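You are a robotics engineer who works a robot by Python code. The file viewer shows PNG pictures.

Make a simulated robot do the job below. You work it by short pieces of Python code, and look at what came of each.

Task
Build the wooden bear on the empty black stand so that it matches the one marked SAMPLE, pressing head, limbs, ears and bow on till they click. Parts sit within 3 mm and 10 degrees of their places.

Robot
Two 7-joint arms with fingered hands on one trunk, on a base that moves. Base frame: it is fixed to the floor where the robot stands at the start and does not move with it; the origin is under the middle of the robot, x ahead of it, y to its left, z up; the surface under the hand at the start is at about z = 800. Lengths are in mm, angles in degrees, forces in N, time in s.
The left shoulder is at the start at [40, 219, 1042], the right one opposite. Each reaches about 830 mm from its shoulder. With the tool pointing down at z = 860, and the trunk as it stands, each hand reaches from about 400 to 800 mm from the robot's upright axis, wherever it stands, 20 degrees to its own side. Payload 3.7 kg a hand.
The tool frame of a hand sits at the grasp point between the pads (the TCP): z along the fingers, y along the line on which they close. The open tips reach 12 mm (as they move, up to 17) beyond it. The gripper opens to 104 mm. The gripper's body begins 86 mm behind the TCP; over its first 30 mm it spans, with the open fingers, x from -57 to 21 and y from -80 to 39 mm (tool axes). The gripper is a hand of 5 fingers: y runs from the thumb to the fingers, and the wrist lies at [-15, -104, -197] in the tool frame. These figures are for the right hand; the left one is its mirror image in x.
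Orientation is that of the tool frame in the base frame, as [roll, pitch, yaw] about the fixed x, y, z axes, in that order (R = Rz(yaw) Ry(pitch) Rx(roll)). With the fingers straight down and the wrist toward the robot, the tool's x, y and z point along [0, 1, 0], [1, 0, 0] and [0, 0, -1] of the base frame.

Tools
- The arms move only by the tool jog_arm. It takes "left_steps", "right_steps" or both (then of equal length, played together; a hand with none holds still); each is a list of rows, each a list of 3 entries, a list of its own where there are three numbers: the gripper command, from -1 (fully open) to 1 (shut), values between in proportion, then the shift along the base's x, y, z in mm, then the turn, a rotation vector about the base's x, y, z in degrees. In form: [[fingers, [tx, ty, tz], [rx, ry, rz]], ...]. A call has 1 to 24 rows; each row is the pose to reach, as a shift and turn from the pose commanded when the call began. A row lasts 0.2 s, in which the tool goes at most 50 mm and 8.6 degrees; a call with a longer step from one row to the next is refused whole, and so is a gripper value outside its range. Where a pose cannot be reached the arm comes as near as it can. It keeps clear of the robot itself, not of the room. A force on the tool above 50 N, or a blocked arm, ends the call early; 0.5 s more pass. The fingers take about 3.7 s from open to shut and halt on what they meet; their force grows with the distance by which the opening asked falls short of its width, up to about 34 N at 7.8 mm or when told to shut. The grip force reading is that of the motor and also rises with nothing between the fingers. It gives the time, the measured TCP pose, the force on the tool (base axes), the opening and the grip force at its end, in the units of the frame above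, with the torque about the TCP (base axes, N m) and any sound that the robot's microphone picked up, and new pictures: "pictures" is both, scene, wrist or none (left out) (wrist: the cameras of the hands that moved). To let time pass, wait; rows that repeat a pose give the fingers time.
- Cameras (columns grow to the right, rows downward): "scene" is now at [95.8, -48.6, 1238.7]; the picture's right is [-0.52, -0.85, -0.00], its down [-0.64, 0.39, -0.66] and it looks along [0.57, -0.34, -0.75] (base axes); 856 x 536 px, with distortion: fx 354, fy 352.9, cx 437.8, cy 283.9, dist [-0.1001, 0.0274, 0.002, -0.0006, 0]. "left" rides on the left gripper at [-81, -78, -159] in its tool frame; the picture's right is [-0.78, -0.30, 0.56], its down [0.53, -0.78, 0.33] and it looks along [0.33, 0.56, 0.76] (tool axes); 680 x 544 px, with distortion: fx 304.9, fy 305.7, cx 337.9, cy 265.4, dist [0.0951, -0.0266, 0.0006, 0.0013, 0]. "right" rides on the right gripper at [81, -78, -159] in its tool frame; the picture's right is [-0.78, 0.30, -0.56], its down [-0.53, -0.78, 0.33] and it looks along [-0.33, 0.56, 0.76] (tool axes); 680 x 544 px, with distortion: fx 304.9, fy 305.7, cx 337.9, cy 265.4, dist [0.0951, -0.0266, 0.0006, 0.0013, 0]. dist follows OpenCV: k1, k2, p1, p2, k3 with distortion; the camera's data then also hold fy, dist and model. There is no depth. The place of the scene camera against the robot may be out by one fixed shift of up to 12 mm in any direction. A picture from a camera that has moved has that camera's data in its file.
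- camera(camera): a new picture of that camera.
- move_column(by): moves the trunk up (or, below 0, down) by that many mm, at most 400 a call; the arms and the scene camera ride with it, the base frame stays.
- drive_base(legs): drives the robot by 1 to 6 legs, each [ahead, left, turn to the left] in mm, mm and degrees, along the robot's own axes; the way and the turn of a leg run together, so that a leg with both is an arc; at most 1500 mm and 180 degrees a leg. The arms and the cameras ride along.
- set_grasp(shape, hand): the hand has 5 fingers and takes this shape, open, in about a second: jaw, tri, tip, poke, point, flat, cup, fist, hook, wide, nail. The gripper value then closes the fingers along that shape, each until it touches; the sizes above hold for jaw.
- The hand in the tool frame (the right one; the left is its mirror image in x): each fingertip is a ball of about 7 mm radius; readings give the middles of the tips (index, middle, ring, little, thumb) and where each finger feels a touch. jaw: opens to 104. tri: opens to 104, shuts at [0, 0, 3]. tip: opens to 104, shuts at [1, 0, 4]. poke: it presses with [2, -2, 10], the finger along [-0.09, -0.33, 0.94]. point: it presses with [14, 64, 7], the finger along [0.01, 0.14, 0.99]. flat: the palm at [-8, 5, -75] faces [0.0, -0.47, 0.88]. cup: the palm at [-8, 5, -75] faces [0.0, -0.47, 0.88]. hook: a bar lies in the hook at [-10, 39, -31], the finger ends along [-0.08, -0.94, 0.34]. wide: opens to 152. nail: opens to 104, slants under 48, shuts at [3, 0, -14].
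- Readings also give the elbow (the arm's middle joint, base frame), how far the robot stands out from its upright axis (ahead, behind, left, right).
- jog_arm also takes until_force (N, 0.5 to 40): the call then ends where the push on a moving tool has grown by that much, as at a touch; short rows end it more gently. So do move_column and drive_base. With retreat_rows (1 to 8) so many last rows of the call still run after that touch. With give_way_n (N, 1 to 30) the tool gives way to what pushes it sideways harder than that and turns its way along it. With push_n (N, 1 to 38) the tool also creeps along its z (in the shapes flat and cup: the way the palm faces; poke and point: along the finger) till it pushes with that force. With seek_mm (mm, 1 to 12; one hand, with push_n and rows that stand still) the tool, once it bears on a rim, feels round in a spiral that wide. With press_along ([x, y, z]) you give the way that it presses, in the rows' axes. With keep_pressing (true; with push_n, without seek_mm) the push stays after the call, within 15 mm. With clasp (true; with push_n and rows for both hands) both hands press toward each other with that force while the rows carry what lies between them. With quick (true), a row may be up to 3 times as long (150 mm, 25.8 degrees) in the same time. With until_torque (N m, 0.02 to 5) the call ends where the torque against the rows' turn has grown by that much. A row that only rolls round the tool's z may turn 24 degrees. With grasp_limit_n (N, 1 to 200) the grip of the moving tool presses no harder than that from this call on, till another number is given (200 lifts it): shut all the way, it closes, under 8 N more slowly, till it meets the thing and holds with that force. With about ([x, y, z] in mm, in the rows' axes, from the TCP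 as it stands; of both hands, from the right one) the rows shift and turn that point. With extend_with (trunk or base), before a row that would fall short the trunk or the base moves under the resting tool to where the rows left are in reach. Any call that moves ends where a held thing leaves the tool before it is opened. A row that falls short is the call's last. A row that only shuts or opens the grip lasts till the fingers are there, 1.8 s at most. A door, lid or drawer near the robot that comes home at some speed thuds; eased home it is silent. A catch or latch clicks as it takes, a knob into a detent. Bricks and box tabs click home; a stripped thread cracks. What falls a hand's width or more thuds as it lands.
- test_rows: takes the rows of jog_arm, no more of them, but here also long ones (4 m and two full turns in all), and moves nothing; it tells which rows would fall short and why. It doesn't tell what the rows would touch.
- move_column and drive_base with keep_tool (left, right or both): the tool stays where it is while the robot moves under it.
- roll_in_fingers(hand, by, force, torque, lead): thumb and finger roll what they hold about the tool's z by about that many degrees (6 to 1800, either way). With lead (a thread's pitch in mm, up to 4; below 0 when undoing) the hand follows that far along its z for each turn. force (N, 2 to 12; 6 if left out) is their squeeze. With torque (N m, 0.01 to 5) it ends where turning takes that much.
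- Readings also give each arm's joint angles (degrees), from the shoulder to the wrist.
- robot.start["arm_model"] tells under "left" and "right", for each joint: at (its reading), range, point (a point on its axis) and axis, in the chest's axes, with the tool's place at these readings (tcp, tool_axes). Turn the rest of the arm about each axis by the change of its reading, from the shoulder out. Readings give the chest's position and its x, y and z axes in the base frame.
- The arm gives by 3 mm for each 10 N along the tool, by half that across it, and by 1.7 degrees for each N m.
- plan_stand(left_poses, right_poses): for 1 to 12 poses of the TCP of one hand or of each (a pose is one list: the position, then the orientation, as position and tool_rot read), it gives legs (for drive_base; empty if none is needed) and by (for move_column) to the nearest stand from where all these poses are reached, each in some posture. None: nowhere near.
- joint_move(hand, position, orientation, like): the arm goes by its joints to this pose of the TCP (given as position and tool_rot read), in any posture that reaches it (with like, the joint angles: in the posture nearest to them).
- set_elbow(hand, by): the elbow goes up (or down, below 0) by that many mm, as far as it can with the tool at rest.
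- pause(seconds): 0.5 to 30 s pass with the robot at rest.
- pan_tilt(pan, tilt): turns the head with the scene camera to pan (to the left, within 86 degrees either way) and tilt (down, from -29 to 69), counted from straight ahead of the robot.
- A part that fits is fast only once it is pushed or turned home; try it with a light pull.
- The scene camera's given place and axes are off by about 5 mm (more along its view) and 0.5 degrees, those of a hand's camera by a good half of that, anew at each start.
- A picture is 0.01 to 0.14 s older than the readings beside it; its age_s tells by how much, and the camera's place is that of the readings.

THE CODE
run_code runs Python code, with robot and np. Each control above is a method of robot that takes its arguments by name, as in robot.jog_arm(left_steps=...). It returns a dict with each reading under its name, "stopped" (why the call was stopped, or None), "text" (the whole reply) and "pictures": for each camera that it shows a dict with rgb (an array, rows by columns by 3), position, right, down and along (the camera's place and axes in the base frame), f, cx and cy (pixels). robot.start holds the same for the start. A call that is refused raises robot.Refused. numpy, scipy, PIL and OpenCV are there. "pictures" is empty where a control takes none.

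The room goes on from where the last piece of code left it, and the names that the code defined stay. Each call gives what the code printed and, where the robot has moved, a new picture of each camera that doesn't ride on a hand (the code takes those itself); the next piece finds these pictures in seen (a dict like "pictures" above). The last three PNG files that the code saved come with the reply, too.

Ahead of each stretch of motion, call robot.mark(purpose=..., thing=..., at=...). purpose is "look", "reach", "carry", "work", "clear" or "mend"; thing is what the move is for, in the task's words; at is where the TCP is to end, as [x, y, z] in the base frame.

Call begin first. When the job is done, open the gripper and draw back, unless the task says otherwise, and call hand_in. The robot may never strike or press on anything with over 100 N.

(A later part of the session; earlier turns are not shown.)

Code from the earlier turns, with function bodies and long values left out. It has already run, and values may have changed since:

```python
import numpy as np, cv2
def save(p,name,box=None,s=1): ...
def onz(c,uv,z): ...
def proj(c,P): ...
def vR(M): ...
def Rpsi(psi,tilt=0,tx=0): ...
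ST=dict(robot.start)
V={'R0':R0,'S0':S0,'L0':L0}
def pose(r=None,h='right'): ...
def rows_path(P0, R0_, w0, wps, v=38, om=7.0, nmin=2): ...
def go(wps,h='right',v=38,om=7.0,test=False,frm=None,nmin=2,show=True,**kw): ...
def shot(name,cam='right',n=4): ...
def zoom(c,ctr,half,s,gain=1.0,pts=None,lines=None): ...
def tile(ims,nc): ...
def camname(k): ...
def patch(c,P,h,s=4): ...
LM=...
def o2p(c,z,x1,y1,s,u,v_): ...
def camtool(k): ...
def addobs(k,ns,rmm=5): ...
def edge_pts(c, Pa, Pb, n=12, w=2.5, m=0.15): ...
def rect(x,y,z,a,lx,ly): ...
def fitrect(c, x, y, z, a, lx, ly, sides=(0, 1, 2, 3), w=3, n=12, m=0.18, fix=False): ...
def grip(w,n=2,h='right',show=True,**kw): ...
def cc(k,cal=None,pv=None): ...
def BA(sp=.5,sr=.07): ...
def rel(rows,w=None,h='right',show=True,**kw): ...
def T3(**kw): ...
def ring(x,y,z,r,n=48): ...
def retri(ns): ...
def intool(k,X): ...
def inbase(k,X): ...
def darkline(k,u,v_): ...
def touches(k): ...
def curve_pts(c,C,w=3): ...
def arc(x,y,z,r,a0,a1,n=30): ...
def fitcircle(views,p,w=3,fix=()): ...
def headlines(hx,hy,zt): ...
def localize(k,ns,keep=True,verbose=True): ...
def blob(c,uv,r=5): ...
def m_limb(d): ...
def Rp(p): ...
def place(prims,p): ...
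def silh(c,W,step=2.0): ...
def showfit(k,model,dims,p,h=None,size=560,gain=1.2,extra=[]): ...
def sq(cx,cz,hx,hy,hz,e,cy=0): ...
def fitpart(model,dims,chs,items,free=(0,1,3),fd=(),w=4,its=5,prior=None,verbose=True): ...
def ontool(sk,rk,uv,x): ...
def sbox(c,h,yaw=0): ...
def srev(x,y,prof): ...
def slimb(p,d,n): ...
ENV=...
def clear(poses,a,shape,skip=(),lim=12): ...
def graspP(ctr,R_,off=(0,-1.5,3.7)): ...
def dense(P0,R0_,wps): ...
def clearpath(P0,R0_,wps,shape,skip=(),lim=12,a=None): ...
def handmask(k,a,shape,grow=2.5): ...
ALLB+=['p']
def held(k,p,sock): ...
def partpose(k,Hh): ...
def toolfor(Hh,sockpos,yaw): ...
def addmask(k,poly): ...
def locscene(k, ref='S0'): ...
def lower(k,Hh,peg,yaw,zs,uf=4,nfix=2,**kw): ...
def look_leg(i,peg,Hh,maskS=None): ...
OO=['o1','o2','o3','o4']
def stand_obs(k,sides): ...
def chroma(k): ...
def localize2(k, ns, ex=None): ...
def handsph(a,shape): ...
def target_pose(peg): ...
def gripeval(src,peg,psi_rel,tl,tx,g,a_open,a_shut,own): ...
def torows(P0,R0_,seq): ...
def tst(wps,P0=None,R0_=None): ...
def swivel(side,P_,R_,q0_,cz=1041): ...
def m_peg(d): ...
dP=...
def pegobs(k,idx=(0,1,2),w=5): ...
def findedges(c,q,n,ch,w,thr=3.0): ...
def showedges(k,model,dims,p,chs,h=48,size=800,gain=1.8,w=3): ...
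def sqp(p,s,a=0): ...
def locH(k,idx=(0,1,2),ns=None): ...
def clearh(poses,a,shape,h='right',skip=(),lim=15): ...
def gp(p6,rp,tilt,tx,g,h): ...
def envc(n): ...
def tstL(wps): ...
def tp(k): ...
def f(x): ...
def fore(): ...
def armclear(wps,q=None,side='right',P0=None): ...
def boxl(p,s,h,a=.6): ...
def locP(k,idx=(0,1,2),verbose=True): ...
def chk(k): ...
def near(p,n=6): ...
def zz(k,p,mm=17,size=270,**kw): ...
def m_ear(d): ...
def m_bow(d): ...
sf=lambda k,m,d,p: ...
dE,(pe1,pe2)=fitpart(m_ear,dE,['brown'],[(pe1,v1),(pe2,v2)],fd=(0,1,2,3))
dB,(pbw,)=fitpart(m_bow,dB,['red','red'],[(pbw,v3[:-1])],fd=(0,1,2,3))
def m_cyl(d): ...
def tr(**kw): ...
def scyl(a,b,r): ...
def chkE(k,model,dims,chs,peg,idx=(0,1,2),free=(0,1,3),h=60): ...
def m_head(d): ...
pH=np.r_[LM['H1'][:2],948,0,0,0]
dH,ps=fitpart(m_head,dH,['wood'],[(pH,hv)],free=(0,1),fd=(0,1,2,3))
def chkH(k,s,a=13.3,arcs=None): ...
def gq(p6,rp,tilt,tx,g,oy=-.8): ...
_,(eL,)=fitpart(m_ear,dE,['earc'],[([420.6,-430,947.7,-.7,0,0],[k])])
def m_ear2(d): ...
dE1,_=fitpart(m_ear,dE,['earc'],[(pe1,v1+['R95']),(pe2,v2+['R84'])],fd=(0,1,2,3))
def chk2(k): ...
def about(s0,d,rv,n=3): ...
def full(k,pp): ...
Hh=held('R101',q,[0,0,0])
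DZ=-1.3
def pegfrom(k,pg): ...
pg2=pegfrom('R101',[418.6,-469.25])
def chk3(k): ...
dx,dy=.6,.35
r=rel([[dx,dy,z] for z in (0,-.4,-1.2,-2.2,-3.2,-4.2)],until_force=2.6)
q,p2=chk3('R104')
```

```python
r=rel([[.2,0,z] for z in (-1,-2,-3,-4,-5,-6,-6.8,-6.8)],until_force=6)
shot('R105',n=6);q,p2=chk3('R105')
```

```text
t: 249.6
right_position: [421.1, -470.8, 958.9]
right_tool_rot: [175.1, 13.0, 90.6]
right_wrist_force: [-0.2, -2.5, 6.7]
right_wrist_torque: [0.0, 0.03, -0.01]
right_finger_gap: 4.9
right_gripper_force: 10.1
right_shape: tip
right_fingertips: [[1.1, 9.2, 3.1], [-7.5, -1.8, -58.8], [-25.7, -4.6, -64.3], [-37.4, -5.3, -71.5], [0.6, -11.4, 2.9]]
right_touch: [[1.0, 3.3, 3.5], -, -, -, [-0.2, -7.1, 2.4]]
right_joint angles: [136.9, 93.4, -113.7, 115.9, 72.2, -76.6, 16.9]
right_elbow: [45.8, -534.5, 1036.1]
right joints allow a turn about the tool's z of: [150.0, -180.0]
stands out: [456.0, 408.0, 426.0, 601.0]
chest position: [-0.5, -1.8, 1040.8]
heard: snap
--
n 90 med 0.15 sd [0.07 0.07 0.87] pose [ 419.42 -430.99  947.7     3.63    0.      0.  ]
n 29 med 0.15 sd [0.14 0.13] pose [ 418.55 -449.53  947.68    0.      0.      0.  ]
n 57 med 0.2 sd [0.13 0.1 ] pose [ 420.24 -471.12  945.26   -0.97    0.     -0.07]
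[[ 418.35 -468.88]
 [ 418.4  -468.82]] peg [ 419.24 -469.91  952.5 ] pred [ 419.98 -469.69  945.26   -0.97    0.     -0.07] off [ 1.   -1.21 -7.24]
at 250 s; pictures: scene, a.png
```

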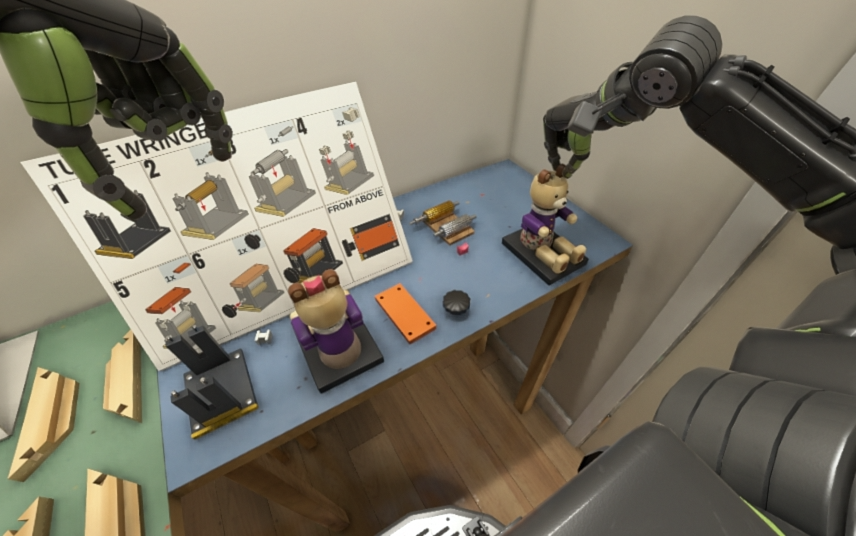

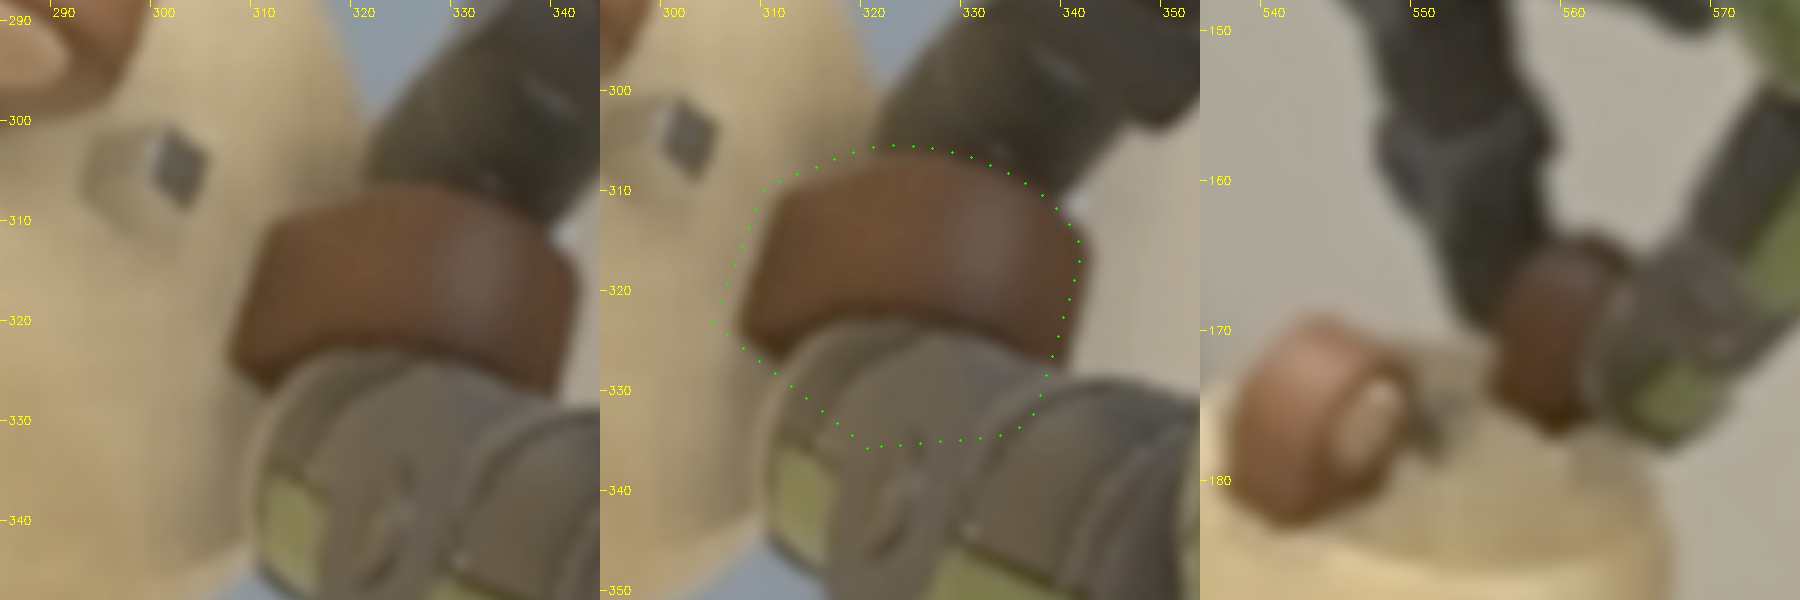

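```python
r=rel([[.2,0,1.8],[.5,0,3.6],[.7,0,5],[.7,0,6.2],[.7,0,6.2],[.7,0,6.2]],show=False);fz=r['right_mean force'][2];print(r['right_position'],r['right_mean force'],r.get('heard'))
if fz>-1.3:
    r=rel([[0,0,.7],[0,0,1.3],[0,0,1.3],[0,0,1.3]],show=False);fz=r['right_mean force'][2];print(r['right_position'],r['right_mean force'],r.get('heard'))
shot('R106',n=4);q,p2=chk3('R106')
if fz<-1.3:
    robot.mark(purpose='clear',thing='second ear',at=(pose()[0]+[0,0,28]).round().tolist())
    dz=max(-2.2,fz*.65);r=rel([[0,0,dz],[0,0,dz,0,0,0,20],[0,0,dz,0,0,0,20]])
    shot('R107',n=6);localize('R107',ALLB);handmask('R107',17,'tip',grow=0)
    _,(e1_,)=fitpart(m_ear,dE,['earc'],[(eL,['R107'])]);_,(e2_,)=fitpart(m_ear,dE,['earc'],[([419,-469,947.7,0,0,0],['R107'])])
    save(tile([showfit('R107',m_ear,dE,e2_,size=544,h=70),V['R107']['rgb']],2),'a.png')
```

```text
[422.0, -469.6, 961.5] [-0.56, 0.66, -2.81] None
n 90 med 0.13 sd [0.07 0.07 0.87] pose [ 419.55 -429.66  947.7     3.71    0.      0.  ]
n 30 med 0.16 sd [0.14 0.13] pose [ 418.95 -448.42  947.68    0.      0.      0.  ]
n 58 med 0.26 sd [0.12 0.12] pose [ 420.47 -469.35  946.2    -0.93    0.25    0.06]
[[ 418.48 -467.55]
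 [ 418.8  -467.71]] peg [ 419.49 -468.66  952.5 ] pred [ 421.1  -469.58  946.2    -0.93    0.25    0.06] off [ 0.99 -0.69 -6.3 ]
t: 252.6
right_position: [422.2, -469.3, 961.3]
right_tool_rot: [175.4, 12.9, 90.6]
right_wrist_force: [0.6, -0.7, 0.2]
right_mean force: [-0.05, -0.1, -0.29]
right_wrist_torque: [0.01, 0.04, 0.01]
right_finger_gap: 19.5
right_gripper_force: 0.1
right_shape: tip
right_fingertips: [[-0.2, 17.1, 4.2], [-7.9, -4.4, -48.6], [-24.8, -5.7, -56.4], [-36.1, -8.4, -63.4], [0.3, -17.8, 2.6]]
right_joint angles: [136.7, 93.0, -113.4, 115.5, 72.6, -76.7, 16.9]
right_elbow: [49.8, -539.8, 1039.5]
right joints allow a turn about the tool's z of: [150.0, -180.0]
stands out: [462.0, 408.0, 425.0, 601.0]
chest position: [-0.1, -2.0, 1040.7]
--
R107 pv [ 0.1  -0.82  0.57 -0.03 -0.02 -0.05] {'a': [0.0, 0.0], 'c': [0.0, 0.1], 'd': [0.0, -0.0], 'h': [0.1, -0.1], 'j': [-0.1, -0.1], 'k': [0.4, 0.3], 'l': [-0.0, 0.0]}
n 90 med 0.12 sd [0.07 0.07 0.84] pose [ 419.42 -429.43  947.7     4.12    0.      0.  ]
n 75 med 0.22 sd [0.1  0.11 1.15] pose [ 419.69 -467.83  947.7     5.65    0.      0.  ]
at 253 s; pictures: scene, a.png
```

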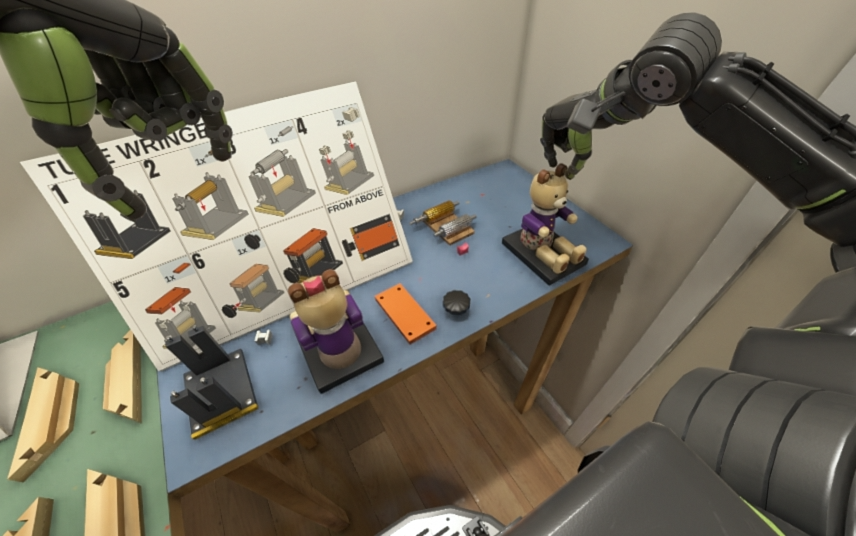

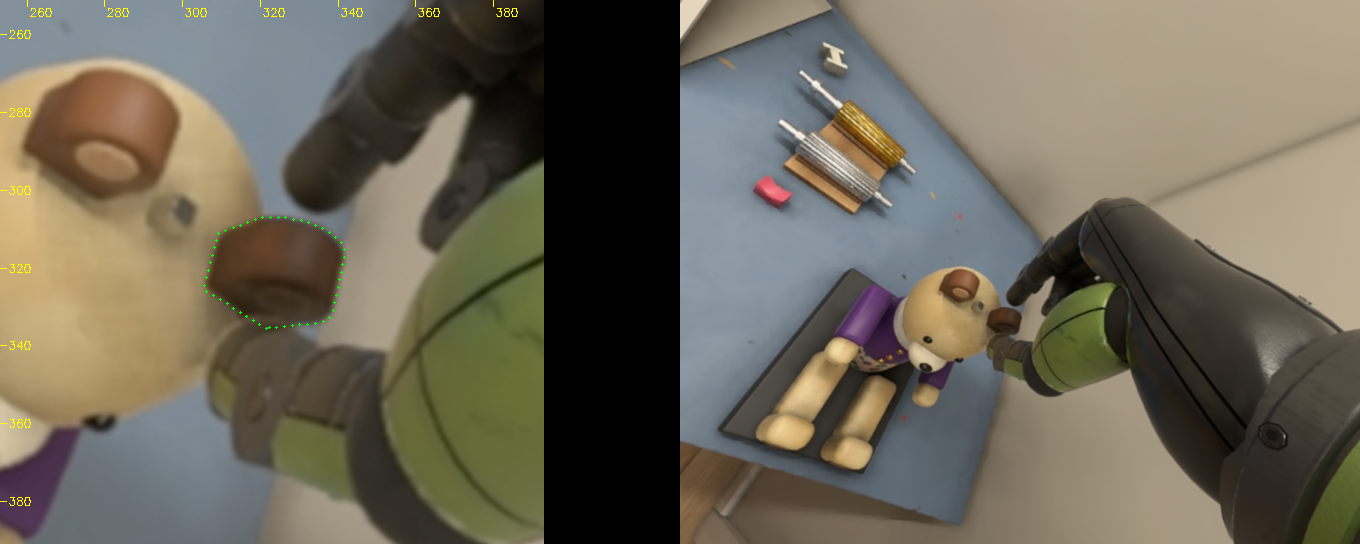

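```python
ENV['earR']=sbox([419.8,-468.5,957],[5,8.5,9.3],0);GW=np.array([0,0,9.7])
for tx in (0,-3,-6):
    for oy in (0,1.5,2.5):
        g=gq(pbw,0,-2,tx,GW,oy);print(tx,oy,clearh([g],17.2,'tip',lim=14),[(g[0]+g[1]@t)[2].round(1)-800.6 for t in ([0,10,5],[0,-11,3])])
g=gq(pbw,0,-2,-3,GW,1.5);P,Rm=pose()
w7=[(P+[0,0,27],Rm,20),(P+[25,55,34],Rpsi(-1,-6,-3),20),(np.r_[g[0][:2]+[-3,0],930],g[1],20),(g[0]+[0,0,22],g[1],20)]
print(clearpath(*w7[0][:2],w7[1:],'tip',a=17.3,lim=30));go(w7,v=24,test=True);armclear(w7+[g]);
k='S107';shot(k,'scene',8);locscene(k);N,S=handsph(17.2,'tip');X=inbase('R107',S[:,:3]);ims=[]
for kk,ctr,h in (('R107',[350,275],50),(k,[558,145],40)):
    c=cc(kk);a_=np.linspace(0,2*np.pi,30)
    L_=[]
    for n,x,r_ in zip(N,X,S[:,3]):
        if n=='index':
            d=x-c['position'];d/=np.linalg.norm(d);u_=np.cross(d,[0,0,1]);u_/=np.linalg.norm(u_);v_=np.cross(d,u_);L_.append(x+r_*(np.outer(np.cos(a_),u_)+np.outer(np.sin(a_),v_)))
    ims.append(zoom(c,ctr,h,350/h,1.5,lines=[L_[0],L_[3],L_[7]]))
save(tile(ims,2),'a.png')
```

```text
0 0 {'table': ('thumb', 1.9), 'bow': ('index', 5.4), 'cradle': ('index', 2.7), 'roll1': ('index', -1.2), 'axle1': ('index', 6.8)} [np.float64(8.399999999999977), np.float64(10.399999999999977)]
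0 1.5 {'table': ('thumb', 1.9), 'bow': ('index', 3.9), 'cradle': ('index', 3.7), 'roll1': ('index', 0.1), 'axle1': ('index', 8.1)} [np.float64(8.399999999999977), np.float64(10.399999999999977)]
0 2.5 {'table': ('thumb', 1.9), 'bow': ('index', 2.9), 'cradle': ('index', 4.4), 'roll1': ('index', 1.1), 'axle1': ('index', 9.1)} [np.float64(8.399999999999977), np.float64(10.399999999999977)]
-3 0 {'table': ('thumb', 0.9), 'bow': ('index', 5.4), 'cradle': ('index', 3.6), 'roll1': ('index', -0.2), 'axle1': ('index', 7.8)} [np.float64(8.899999999999977), np.float64(9.799999999999955)]
-3 1.5 {'table': ('thumb', 0.8), 'bow': ('index', 3.9), 'cradle': ('index', 4.6), 'roll1': ('index', 1.3), 'axle1': ('index', 9.3)} [np.float64(8.899999999999977), np.float64(9.799999999999955)]
-3 2.5 {'table': ('thumb', 0.8), 'bow': ('index', 2.9), 'cradle': ('index', 5.3), 'roll1': ('index', 2.3), 'axle1': ('index', 10.3)} [np.float64(8.799999999999955), np.float64(9.699999999999932)]
-6 0 {'table': ('thumb', -0.1), 'bow': ('index', 5.3), 'cradle': ('index', 4.6), 'roll1': ('index', 0.5), 'axle1': ('index', 8.5)} [np.float64(9.5), np.float64(9.299999999999955)]
-6 1.5 {'table': ('thumb', -0.3), 'bow': ('index', 3.8), 'cradle': ('index', 5.5), 'roll1': ('index', 2.0), 'axle1': ('index', 10.0)} [np.float64(9.299999999999955), np.float64(9.100000000000023)]
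-6 2.5 {'table': ('thumb', -0.4), 'bow': ('index', 2.9), 'cradle': ('index', 6.1), 'roll1': ('index', 3.0), 'axle1': ('index', 11.0)} [np.float64(9.199999999999932), np.float64(9.0)]
{'bear': ('thumb', 29.1, [424.0, -466.0, 989.0]), 'hpegs': ('thumb', 27.0, [424.0, -466.0, 989.0]), 'earL': ('thumb', 15.5, [438.0, -437.0, 995.0]), 'earR': ('thumb', 12.7, [424.0, -466.0, 989.0]), 'roll1': ('index', 10.3, [477.0, -326.0, 836.0]), 'bow': ('index', 12.7, [477.0, -326.0, 836.0]), 'axle1': ('index', 18.3, [477.0, -326.0, 836.0]), 'table': ('thumb', 22.8, [477.0, -326.0, 836.0]), 'cradle': ('index', 22.4, [477.0, -326.0, 836.0])}
14 rows; every row is in reach
right fingertips at the last pose, as now bent (base frame): [[494.0, -328.0, 833.0], [470.0, -333.0, 885.0], [467.0, -350.0, 893.0], [463.0, -360.0, 900.0], [459.0, -327.0, 832.0]]
q [ 106.   74. -116.  120.   53.  -56.   61.] elbow [ 144. -519. 1063.] {'wallR': (np.float64(29.2), [422.0, -469.0, 966.0])}
at 253 s; pictures: scene, a.png
```

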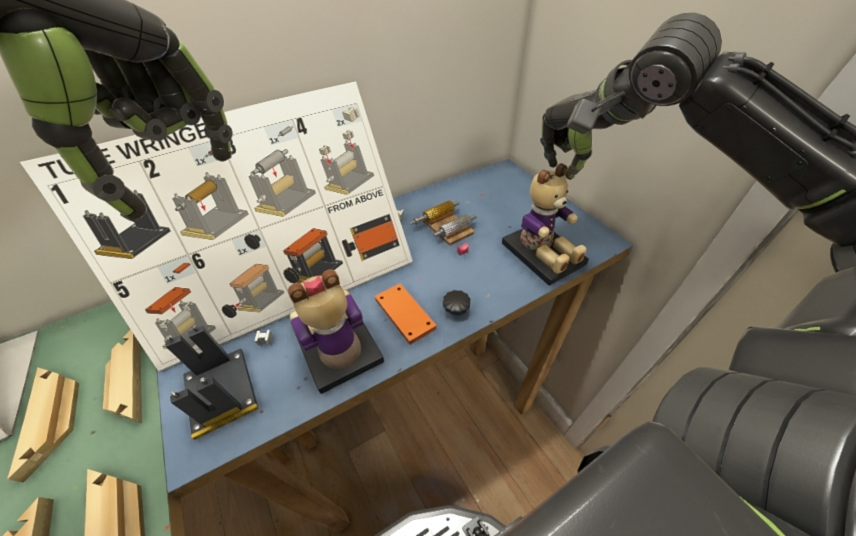

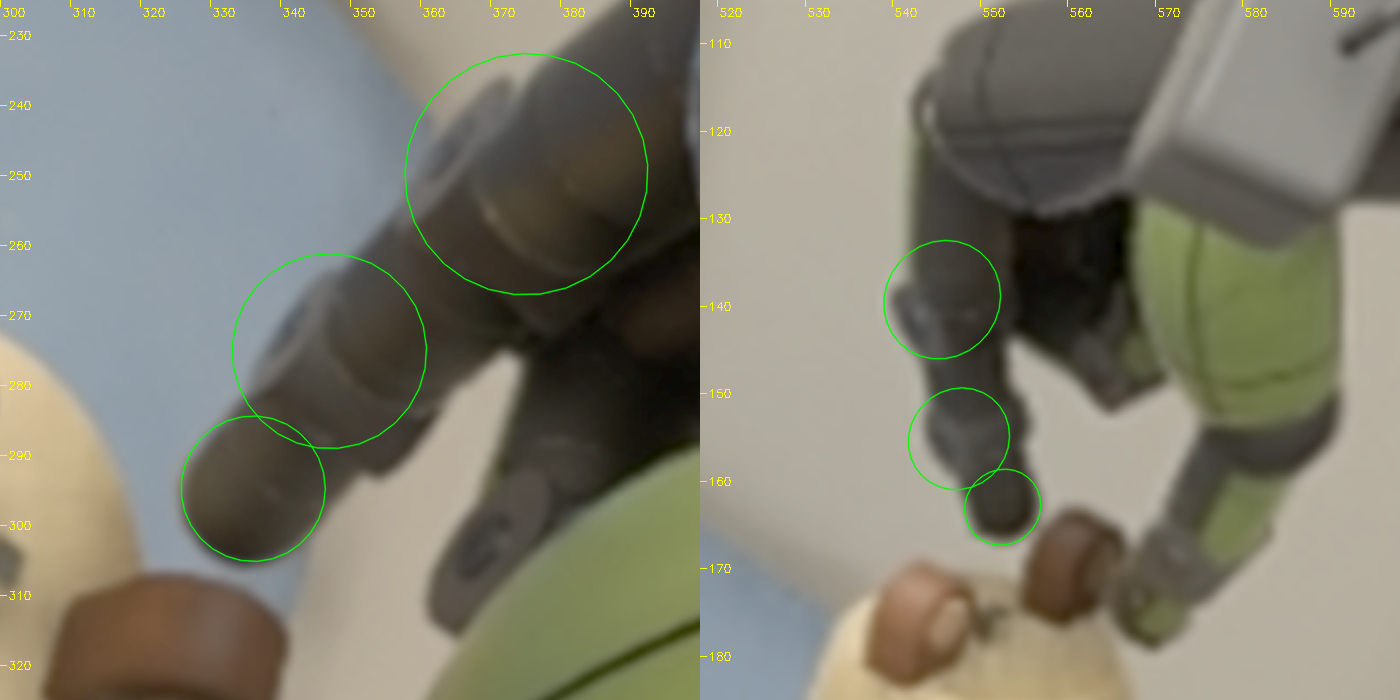

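```python
g=gq(pbw,0,-2,-3,GW,.3);robot.mark(purpose='reach',thing='bow',at=g[0].round().tolist())
w7[-1]=(g[0]+[0,0,21],g[1],20);r=go(w7,v=22,om=5)
shot('R108');localize('R108',ALLB+OO);Pt,Rtt=tp('R108');handmask('R108',17.3,'tip',grow=0);_,(q,)=fitpart(m_bow,dB,['red','red'],[(pbw,['R108'])],w=5);g=gq(q,0,-2,-3,GW,.3);print(g[0]-Pt,vR(g[1]@Rtt.T))
shot('S108','scene',6);locscene('S108')
save(tile([showfit('R108',m_bow,dB,q,size=544),V['R108']['rgb']],2),'a.png');save(zoom(cc('S108'),[415,-449,890],70,6,1.2),'b.png')
```

```text
t: 256.8
right_position: [477.8, -326.0, 837.6]
right_tool_rot: [176.8, 2.3, 88.3]
right_wrist_force: [0.3, 0.3, 0.5]
right_wrist_torque: [0.01, -0.01, -0.02]
right_finger_gap: 18.8
right_gripper_force: 0.1
right_shape: tip
right_fingertips: [[-0.2, 17.1, 4.2], [-8.4, -3.3, -47.8], [-25.1, -6.7, -55.9], [-35.8, -7.7, -62.0], [0.3, -17.8, 2.6]]
right_joint angles: [116.7, 73.0, -122.9, 120.2, 57.1, -56.8, 59.6]
right_elbow: [142.5, -517.8, 1076.7]
right joints allow a turn about the tool's z of: [130.0, -200.0]
stands out: [519.0, 408.0, 426.0, 591.0]
chest position: [0.4, -1.6, 1040.6]
--
R108 pv [ 0.58 -0.74 -0.57 -0.01 -0.    0.  ] {'f': [-0.1, -0.1], 'h': [-0.2, -0.1], 'o2': [0.1, 0.2]}
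n 58 med 0.14 sd [0.09 0.11 0.76] pose [ 478.11 -326.82  800.6    -0.76    0.      0.  ]
[  0.06  -0.85 -23.58] [0.3  0.16 0.98]
at 257 s; pictures: scene, a.png, b.png
```

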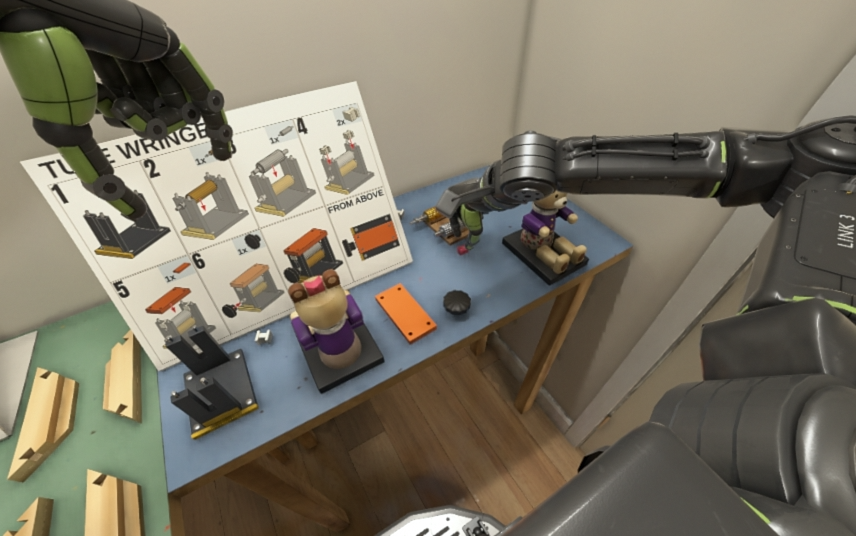

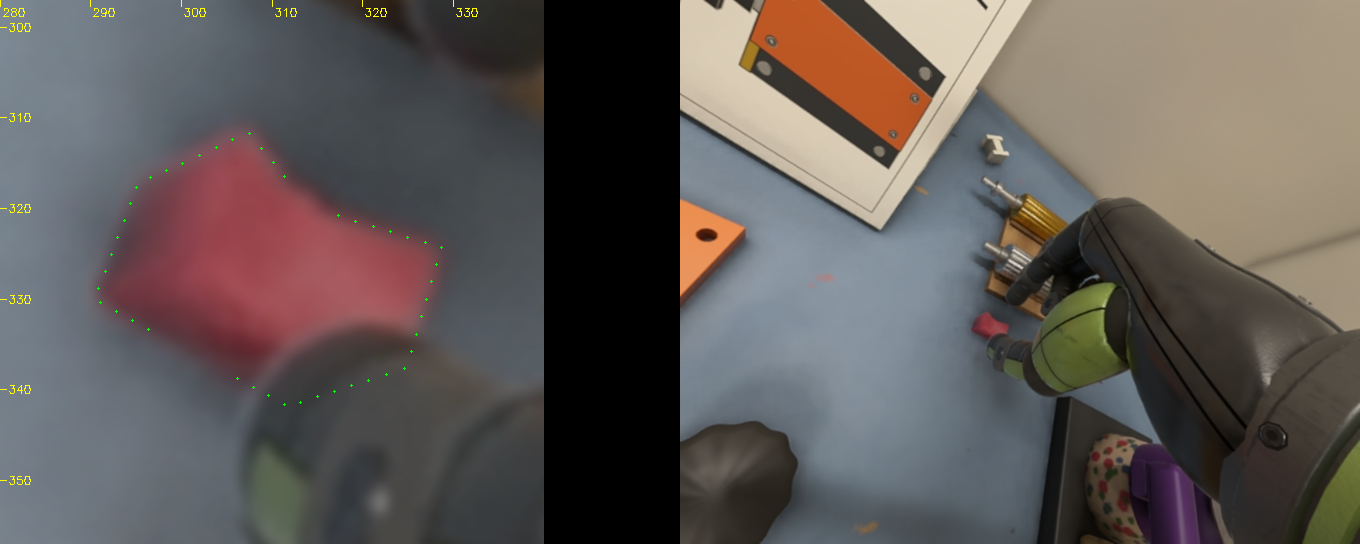

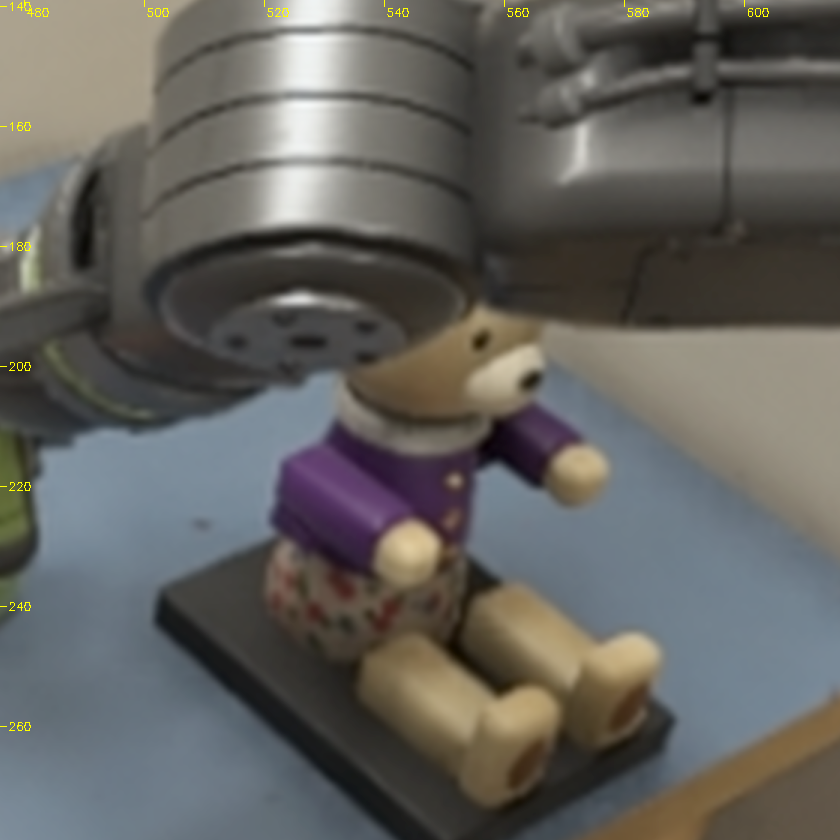

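```python
d=g[0]-Pt+[0,.2,0];rv=vR(g[1]@Rtt.T)*.5
r=rel([[d[0]*min(1,2*f),d[1]*min(1,2*f),d[2]*f]+list(rv*min(1,2*f)) for f in (.2,.4,.58,.73,.85,.94,1)],until_force=2.5)
shot('R109',n=6);localize('R109',ALLB+OO);Pt,Rtt=tp('R109');handmask('R109',17.3,'tip',grow=0);_,(q,)=fitpart(m_bow,dB,['red','red'],[(pbw,['R109'])],w=5);g=gq(q,0,-2,-3,GW);print(g[0]-Pt,vR(g[1]@Rtt.T))
tips=[Pt+Rtt@np.array(ST['right_fingertips'][i]) for i in (0,4)];print([(t-q[:3])@Rp(q) for t in tips])
shot('L109','left',6);shot('S109','scene',6);locscene('S109')
save(tile([showfit('R109',m_bow,dB,q,size=600,h=45,extra=tips,gain=1.4),zoom(cc('L109'),pbw[:3]+[15,0,10],30,10),zoom(cc('S109'),pbw[:3]+[10,0,10],30,10,1.3)],3),'a.png')
```

```text
t: 258.9
right_position: [478.3, -328.1, 813.7]
right_tool_rot: [177.5, 2.0, 88.7]
right_wrist_force: [-0.1, 0.3, 1.7]
right_wrist_torque: [-0.01, 0.02, 0.01]
right_finger_gap: 18.8
right_gripper_force: 0.1
right_shape: tip
right_fingertips: [[-0.2, 17.1, 4.2], [-8.4, -3.3, -47.8], [-25.1, -6.7, -55.9], [-35.8, -7.7, -62.0], [0.3, -17.8, 2.6]]
right_touch: [-, -, -, -, [3.2, -20.5, 11.9]]
right_joint angles: [113.1, 72.7, -123.6, 119.1, 54.2, -53.8, 60.8]
right_elbow: [147.2, -517.2, 1074.0]
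right joints allow a turn about the tool's z of: [130.0, -200.0]
stands out: [519.0, 408.0, 425.0, 591.0]
chest position: [0.8, -1.1, 1041.2]
stopped in row 7 (right hand): the force on the tool changed by as much as was asked; the commanded pose now lies on the row's line, as far along as the tool got
--
STOPPED stopped in row 7 (right hand): the force on the tool changed by as much as was asked; the commanded pose now lies on the row's line, as far along as the tool got
R109 pv [ 0.85 -1.06  0.14 -0.   -0.01  0.01] {'d': [-0.2, -0.3], 'f': [0.6, 0.3], 'h': [0.1, 0.1], 'o2': [-0.2, -0.2]}
n 76 med 0.18 sd [0.09 0.1  0.76] pose [ 478.37 -326.52  800.6    -1.2     0.      0.  ]
[0.98 0.17 0.76] [ 0.04 -0.42  0.09]
[array([16.9 , -0.61,  9.27]), array([-18.04,  -0.06,   9.28])]
at 259 s; pictures: scene, a.png
```

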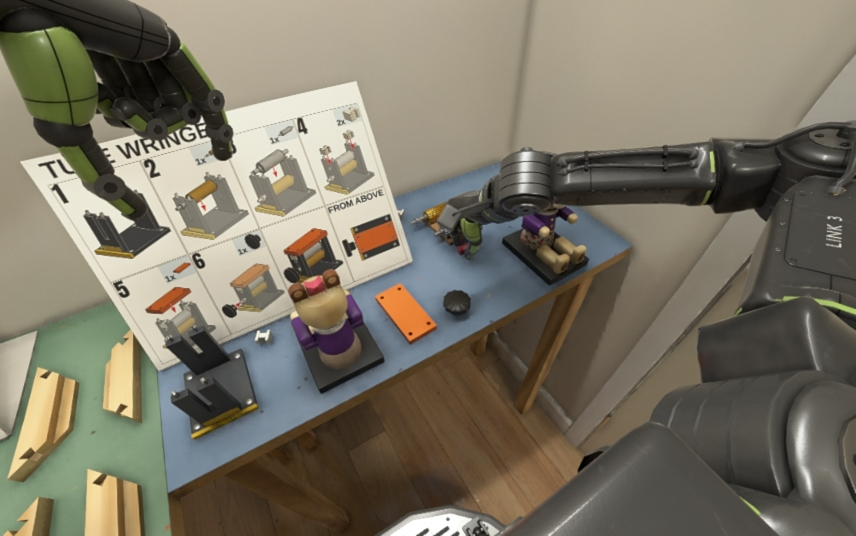

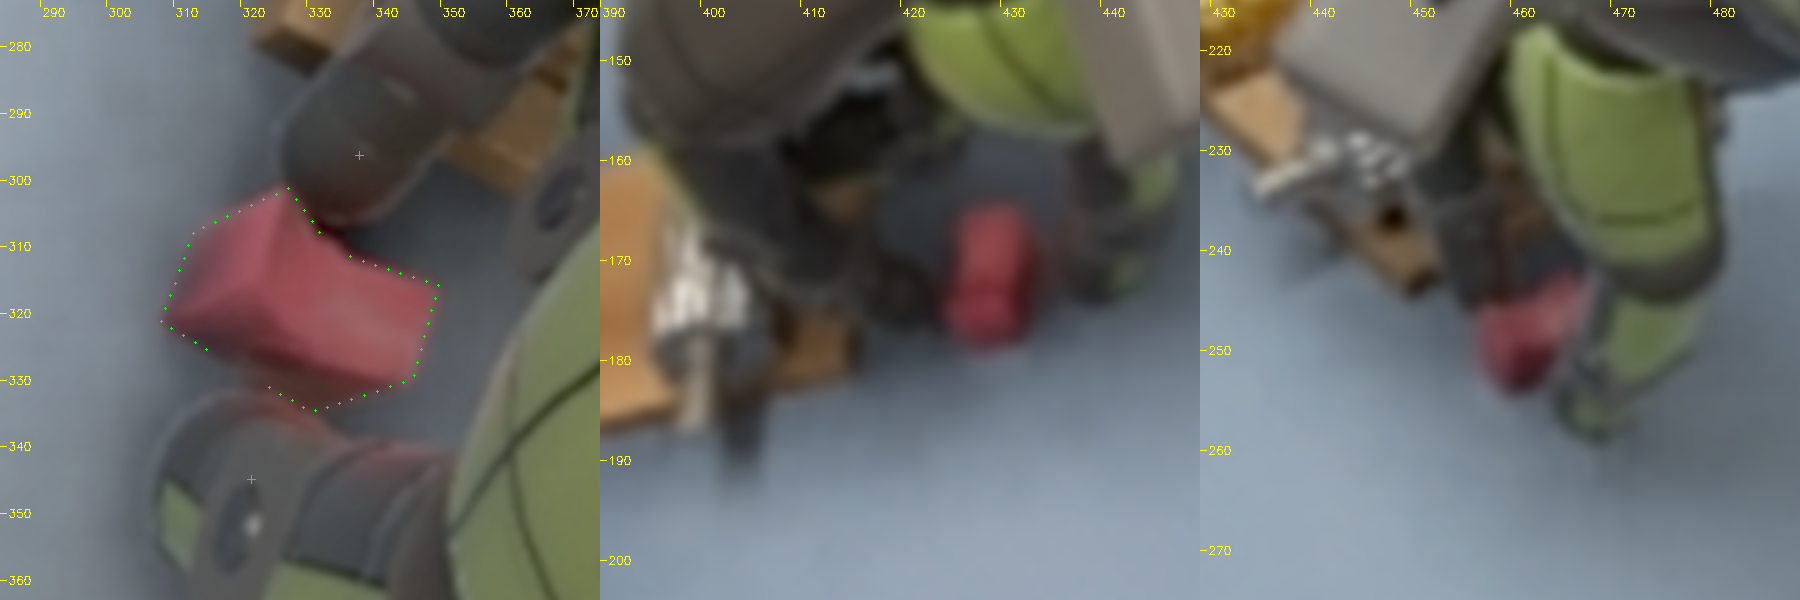

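```python
r=rel([[.7,.1,1.3],[.7,.1,1.3,0,0,0,0],[.7,.1,1.3,0,0,0,0]],grasp_limit_n=10)
shot('R110',n=6);localize('R110',ALLB+OO);Pt,Rtt=tp('R110');handmask('R110',10,'tip',grow=0);_,(ph,)=fitpart(m_bow,dB,['red','red'],[(q,['R110'])],w=4)
fitpart(m_bow,dB,['red','red'],[(ph,['R110'])],w=4,free=(0,1,3,4));fitpart(m_bow,dB,['red','red'],[(ph,['R110'])],w=4,free=(0,1,3,4,5))
print([((Pt+Rtt@np.array(t))-ph[:3])@Rp(ph) for t in ST['right_touch'] if t is not None and not isinstance(t,str)])
tips=[Pt+Rtt@np.array(ST['right_fingertips'][i]) for i in (0,4)];print([(t-ph[:3])@Rp(ph) for t in tips])
save(tile([showfit('R109',m_bow,dB,q,size=600,h=30,gain=1.4),showfit('R110',m_bow,dB,ph,size=600,h=30,extra=tips,gain=1.4)],2),'a.png')
```

```text
t: 260.6
right_position: [478.3, -327.1, 814.1]
right_tool_rot: [177.5, 2.0, 88.7]
right_wrist_force: [0.1, 0.1, -0.2]
right_mean force: [0.14, -0.07, 0.13]
right_wrist_torque: [-0.01, 0.04, 0.03]
right_finger_gap: 5.7
right_gripper_force: 10.0
right_shape: tip
right_fingertips: [[1.6, 8.8, 4.1], [-8.0, -3.3, -52.9], [-24.9, -6.8, -62.4], [-35.3, -8.0, -67.5], [-0.6, -11.9, 2.7]]
right_touch: [[0.4, 3.7, 3.4], -, -, -, [-0.1, -7.2, 3.4]]
right_joint angles: [113.2, 72.7, -123.5, 119.1, 54.4, -54.0, 60.7]
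right_elbow: [145.7, -515.4, 1076.1]
right joints allow a turn about the tool's z of: [130.0, -200.0]
stands out: [517.0, 408.0, 425.0, 591.0]
chest position: [0.9, -1.3, 1041.2]
--
R110 pv [ 0.2  -0.38  0.09  0.01  0.   -0.01] {'b': [0.1, 0.4], 'd': [-0.2, -0.2], 'f': [0.7, -0.1], 'h': [0.1, 0.1], 'o2': [-0.4, -0.1]}
n 60 med 0.22 sd [0.1  0.1  0.77] pose [ 477.   -326.74  800.6     2.74    0.      0.  ]
n 60 med 0.21 sd [0.27 0.1  1.11 1.64] pose [ 477.02 -326.74  800.6     2.81   -0.14    0.  ]
n 61 med 0.21 sd [0.27 0.21 1.26 1.5  1.33] pose [ 476.91 -327.1   800.6     1.2     0.39   -2.7 ]
[array([ 5.09, -0.26, 11.11]), array([-5.81, -0.02, 10.64])]
[array([10.29,  0.57, 10.6 ]), array([-10.55,  -0.17,  11.14])]
at 261 s; pictures: scene, a.png
```

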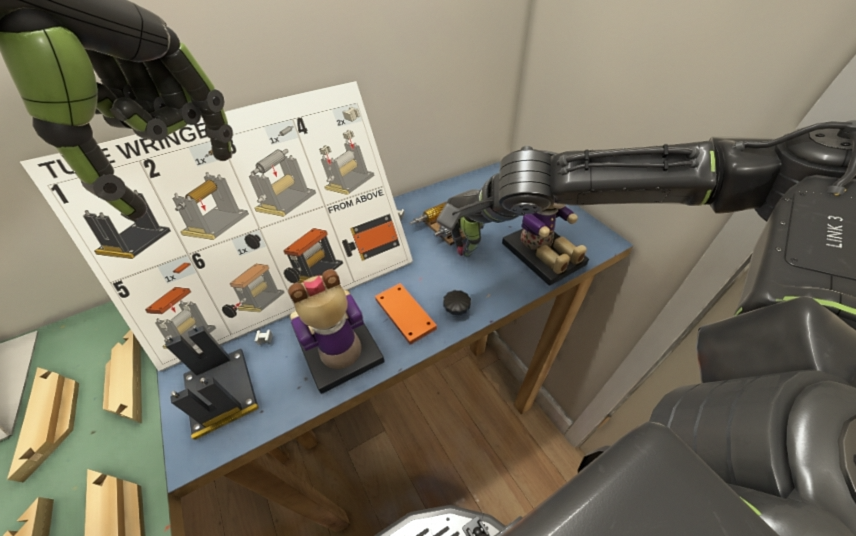

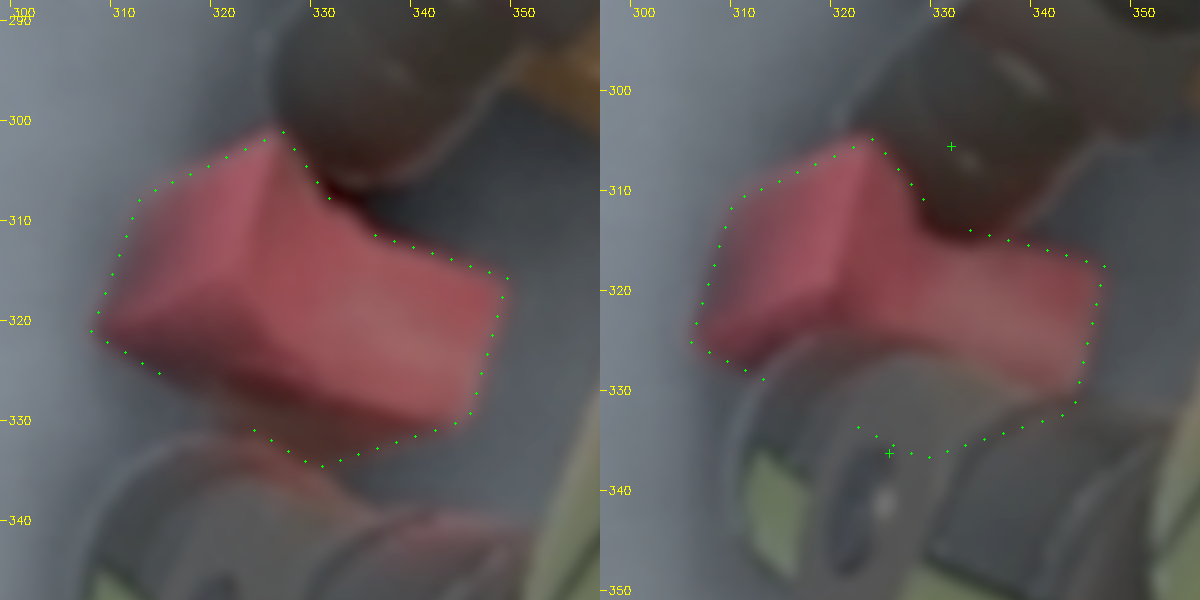

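```python
ENV.pop('bow',None);Hh=held('R110',ph,[0,0,0]);P,Rm=pose()
tg,Rt=toolfor(Hh,[419.6,-449.2,946.5],0)
robot.mark(purpose='carry',thing='bow',at=tg.round().tolist())
r=rel([[-.3,0,4],[-1,0,12],[-2,0,22]],show=False);print(r['right_finger_gap'],r['right_touch'])
shot('R111',n=6);localize('R111',ALLB+OO);handmask('R111',10,'tip',grow=0);pp=partpose('R111',Hh);_,(q,)=fitpart(m_bow,dB,['red','red'],[(pp,['R111'])]);print(pp)
if np.linalg.norm(q[:2]-pp[:2])<.7 and abs(q[3]-pp[3])<4:
    P,Rm=pose();w8=[(P+[-4,-3,95],Rm,0),(np.array([452,-380,992]),Rt,0),(tg+[3,8,34],Rt,0),(tg+[0,0,25],Rt,0)]
    print(clearpath(P,Rm,w8,'tip',a=10,lim=25))
    r=go(w8,v=22,om=5)
    shot('R112',n=8);localize('R112',ALLB);handmask('R112',10,'tip',grow=0);pp=partpose('R112',Hh);_,(q,)=fitpart(m_bow,dB,['red','red'],[(pp,['R112'])]);print(pp);c=cc('R112')
    save(tile([showfit('R112',m_bow,dB,pp,size=600,h=30),zoom(c,LM['H1'],60,5,1.1,lines=[sqp(LM['H1']+[0,0,3.08],4.7)])],2),'a.png')
else: save(showfit('R111',m_bow,dB,pp,size=600,h=30),'a.png')
```

```text
5.7 [[1.2, 4.7, 3.8], None, None, None, [-0.7, -7.2, 3.0]]
R111 pv [ 0.49  0.75 -0.03  0.01 -0.02  0.02] {'e': [0.1, -0.2], 'f': [-0.1, -0.0], 'h': [0.2, 0.0], 'j': [0.0, -0.0], 'o2': [-0.1, 0.1]}
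n 60 med 0.21 sd [0.1  0.1  0.75] pose [ 475.94 -327.54  822.66    2.38   -0.08   -0.09]
[ 476.09 -327.71  822.66    2.71   -0.08   -0.09]
{'roll1': ('index', 17.9, [477.0, -328.0, 842.0]), 'earL': ('thumb', 11.4, [421.0, -449.0, 986.0]), 'earR': ('thumb', 11.9, [421.0, -449.0, 986.0]), 'hpegs': ('thumb', 23.0, [421.0, -449.0, 986.0])}
t: 264.6
right_position: [420.4, -450.0, 986.0]
right_tool_rot: [177.1, 2.1, 85.9]
right_wrist_force: [-0.9, -0.4, -0.8]
right_wrist_torque: [-0.01, -0.02, 0.03]
right_finger_gap: 4.7
right_gripper_force: 9.8
right_shape: tip
right_fingertips: [[1.6, 8.8, 4.1], [-8.6, -2.3, -57.8], [-24.6, -5.2, -65.9], [-37.2, -6.5, -70.2], [1.2, -12.4, 2.6]]
right_touch: [[1.2, 4.5, 4.0], -, -, -, [1.4, -7.1, 3.1]]
right_joint angles: [133.8, 90.3, -106.1, 111.7, 81.4, -80.4, 24.4]
right_elbow: [54.1, -534.4, 1050.5]
right joints allow a turn about the tool's z of: [140.0, -140.0]
stands out: [458.0, 408.0, 425.0, 599.0]
chest position: [0.9, -2.4, 1040.9]
--
R112 pv [ 0.67 -0.29 -0.25 -0.01 -0.02 -0.02] {'a': [0.0, 0.1], 'c': [-0.1, -0.0], 'd': [0.0, 0.1], 'h': [0.0, 0.1], 'j': [-0.0, -0.2], 'k': [0.4, 0.1], 'l': [0.0, -0.0], 'p': [-0.2, -0.2]}
n 60 med 0.18 sd [0.1  0.1  0.74] pose [ 418.47 -449.16  972.34   -3.39   -0.32   -0.08]
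[ 418.66 -449.91  972.34   -0.12   -0.32   -0.08]
at 265 s; pictures: scene, a.png
```

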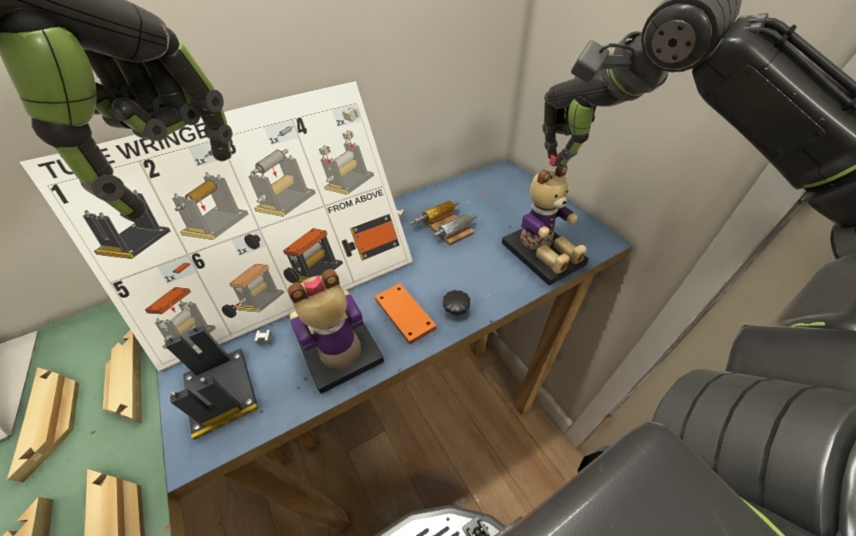

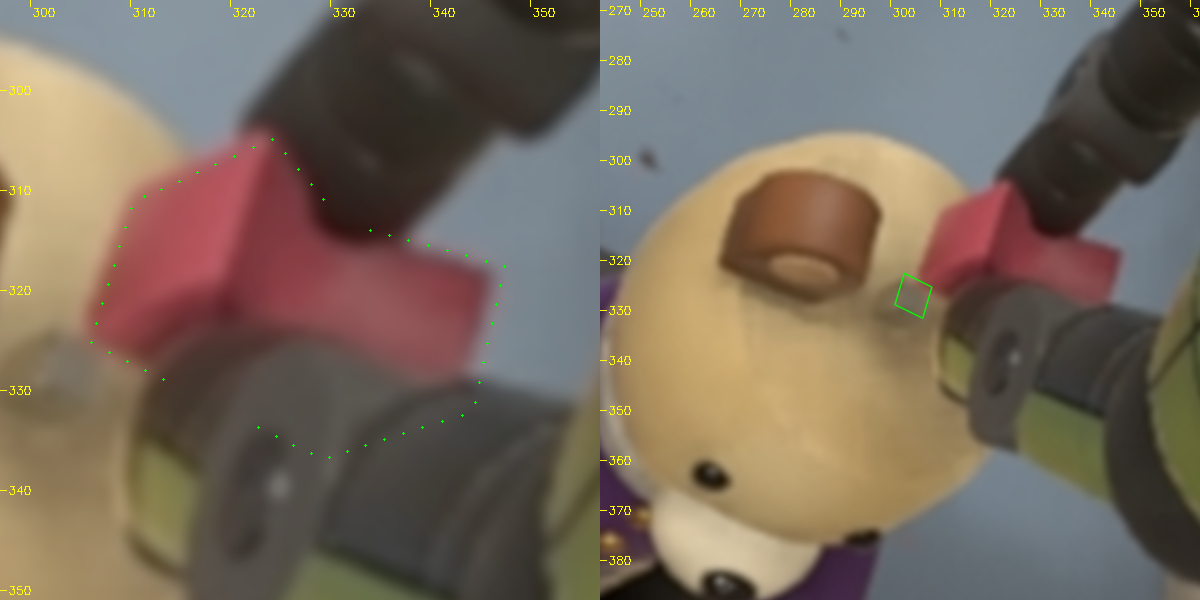

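```python
k='R112';RB=['red','red']
fitpart(m_bow,dB,RB,[(q,[k])],free=(0,1,3,4,5));fitpart(m_bow,dB,RB,[(partpose('R111',Hh),['R111'])],free=(0,1,3,4,5));fitpart(m_bow,dB,RB,[(pbw,['R109'])],free=(0,1,3,4,5))
_,(e,)=fitpart(m_ear,dE,['earc'],[([419.5,-429.8,947.7,2,0,0],[k])]);_,(p1,)=fitpart(m_peg,dP,['metal'],[(np.r_[e[:2]+[-.6,-18.9],947.68,0,0,0],[k])],free=(0,1),w=3)
_,(h_,)=fitpart(m_head,dH,['wood'],[(pH,[k])],free=(0,1));fitpart(m_ear,dE,['earc'],[(e,[k,'R107'])],free=(0,1,2,3))
_,(p7,)=fitpart(m_peg,dP,['metal'],[(np.r_[419,-448.4,947.68,0,0,0],['R107'])],free=(0,1),w=3)
DZ=-1.6;print(pegfrom(k,p1),pegfrom('R107',p7),[onz(cc(kk),proj(cc(kk),x[:3]+[0,0,9]),x[2]+9+DZ) for kk,x in ((k,e),('R107',e1_),('R107',e2_))])
c=cc(k);save(tile([zoom(c,p1[:3]+[0,0,3],15,20,1.2,lines=boxl(p1[:3]+[0,0,6.1],4.6,6.1,-.7)),zoom(c,p1[:3]+[0,0,3],15,20,1.2),showfit(k,m_bow,dB,q,size=600,h=30)],3),'a.png')
```

```text
n 61 med 0.12 sd [0.23 0.18 1.15 1.32 1.12] pose [ 418.38 -449.46  972.34   -4.65   -0.05   -2.25]
n 61 med 0.17 sd [0.26 0.19 1.15 1.5  1.22] pose [ 475.74 -327.7   822.66    1.03    1.17   -1.49]
n 76 med 0.19 sd [0.2  0.18 0.91 1.13 1.01] pose [ 478.61 -327.09  800.6    -1.56   -1.77   -3.52]
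n 80 med 0.15 sd [0.07 0.08 0.94] pose [ 419.93 -430.05  947.7     3.68    0.      0.  ]
n 27 med 0.22 sd [0.17 0.16] pose [ 419.73 -448.92  947.68    0.      0.      0.  ]
n 63 med 0.31 sd [0.15 0.12] pose [ 420.33 -449.57  948.      0.      0.      0.  ]
n 169 med 0.22 sd [0.21 0.18 0.36 0.69] pose [ 420.81 -430.63  945.61    2.88    0.      0.  ]
n 29 med 0.23 sd [0.16 0.13] pose [ 418.84 -448.29  947.68    0.      0.      0.  ]
[ 420.43 -449.71  952.2 ] [ 419.89 -449.34  952.2 ] [array([ 420.64, -430.68,  955.1 ]), array([ 420.5 , -430.28,  955.1 ]), array([ 420.77, -469.14,  955.1 ])]
at 265 s; pictures: a.png
```

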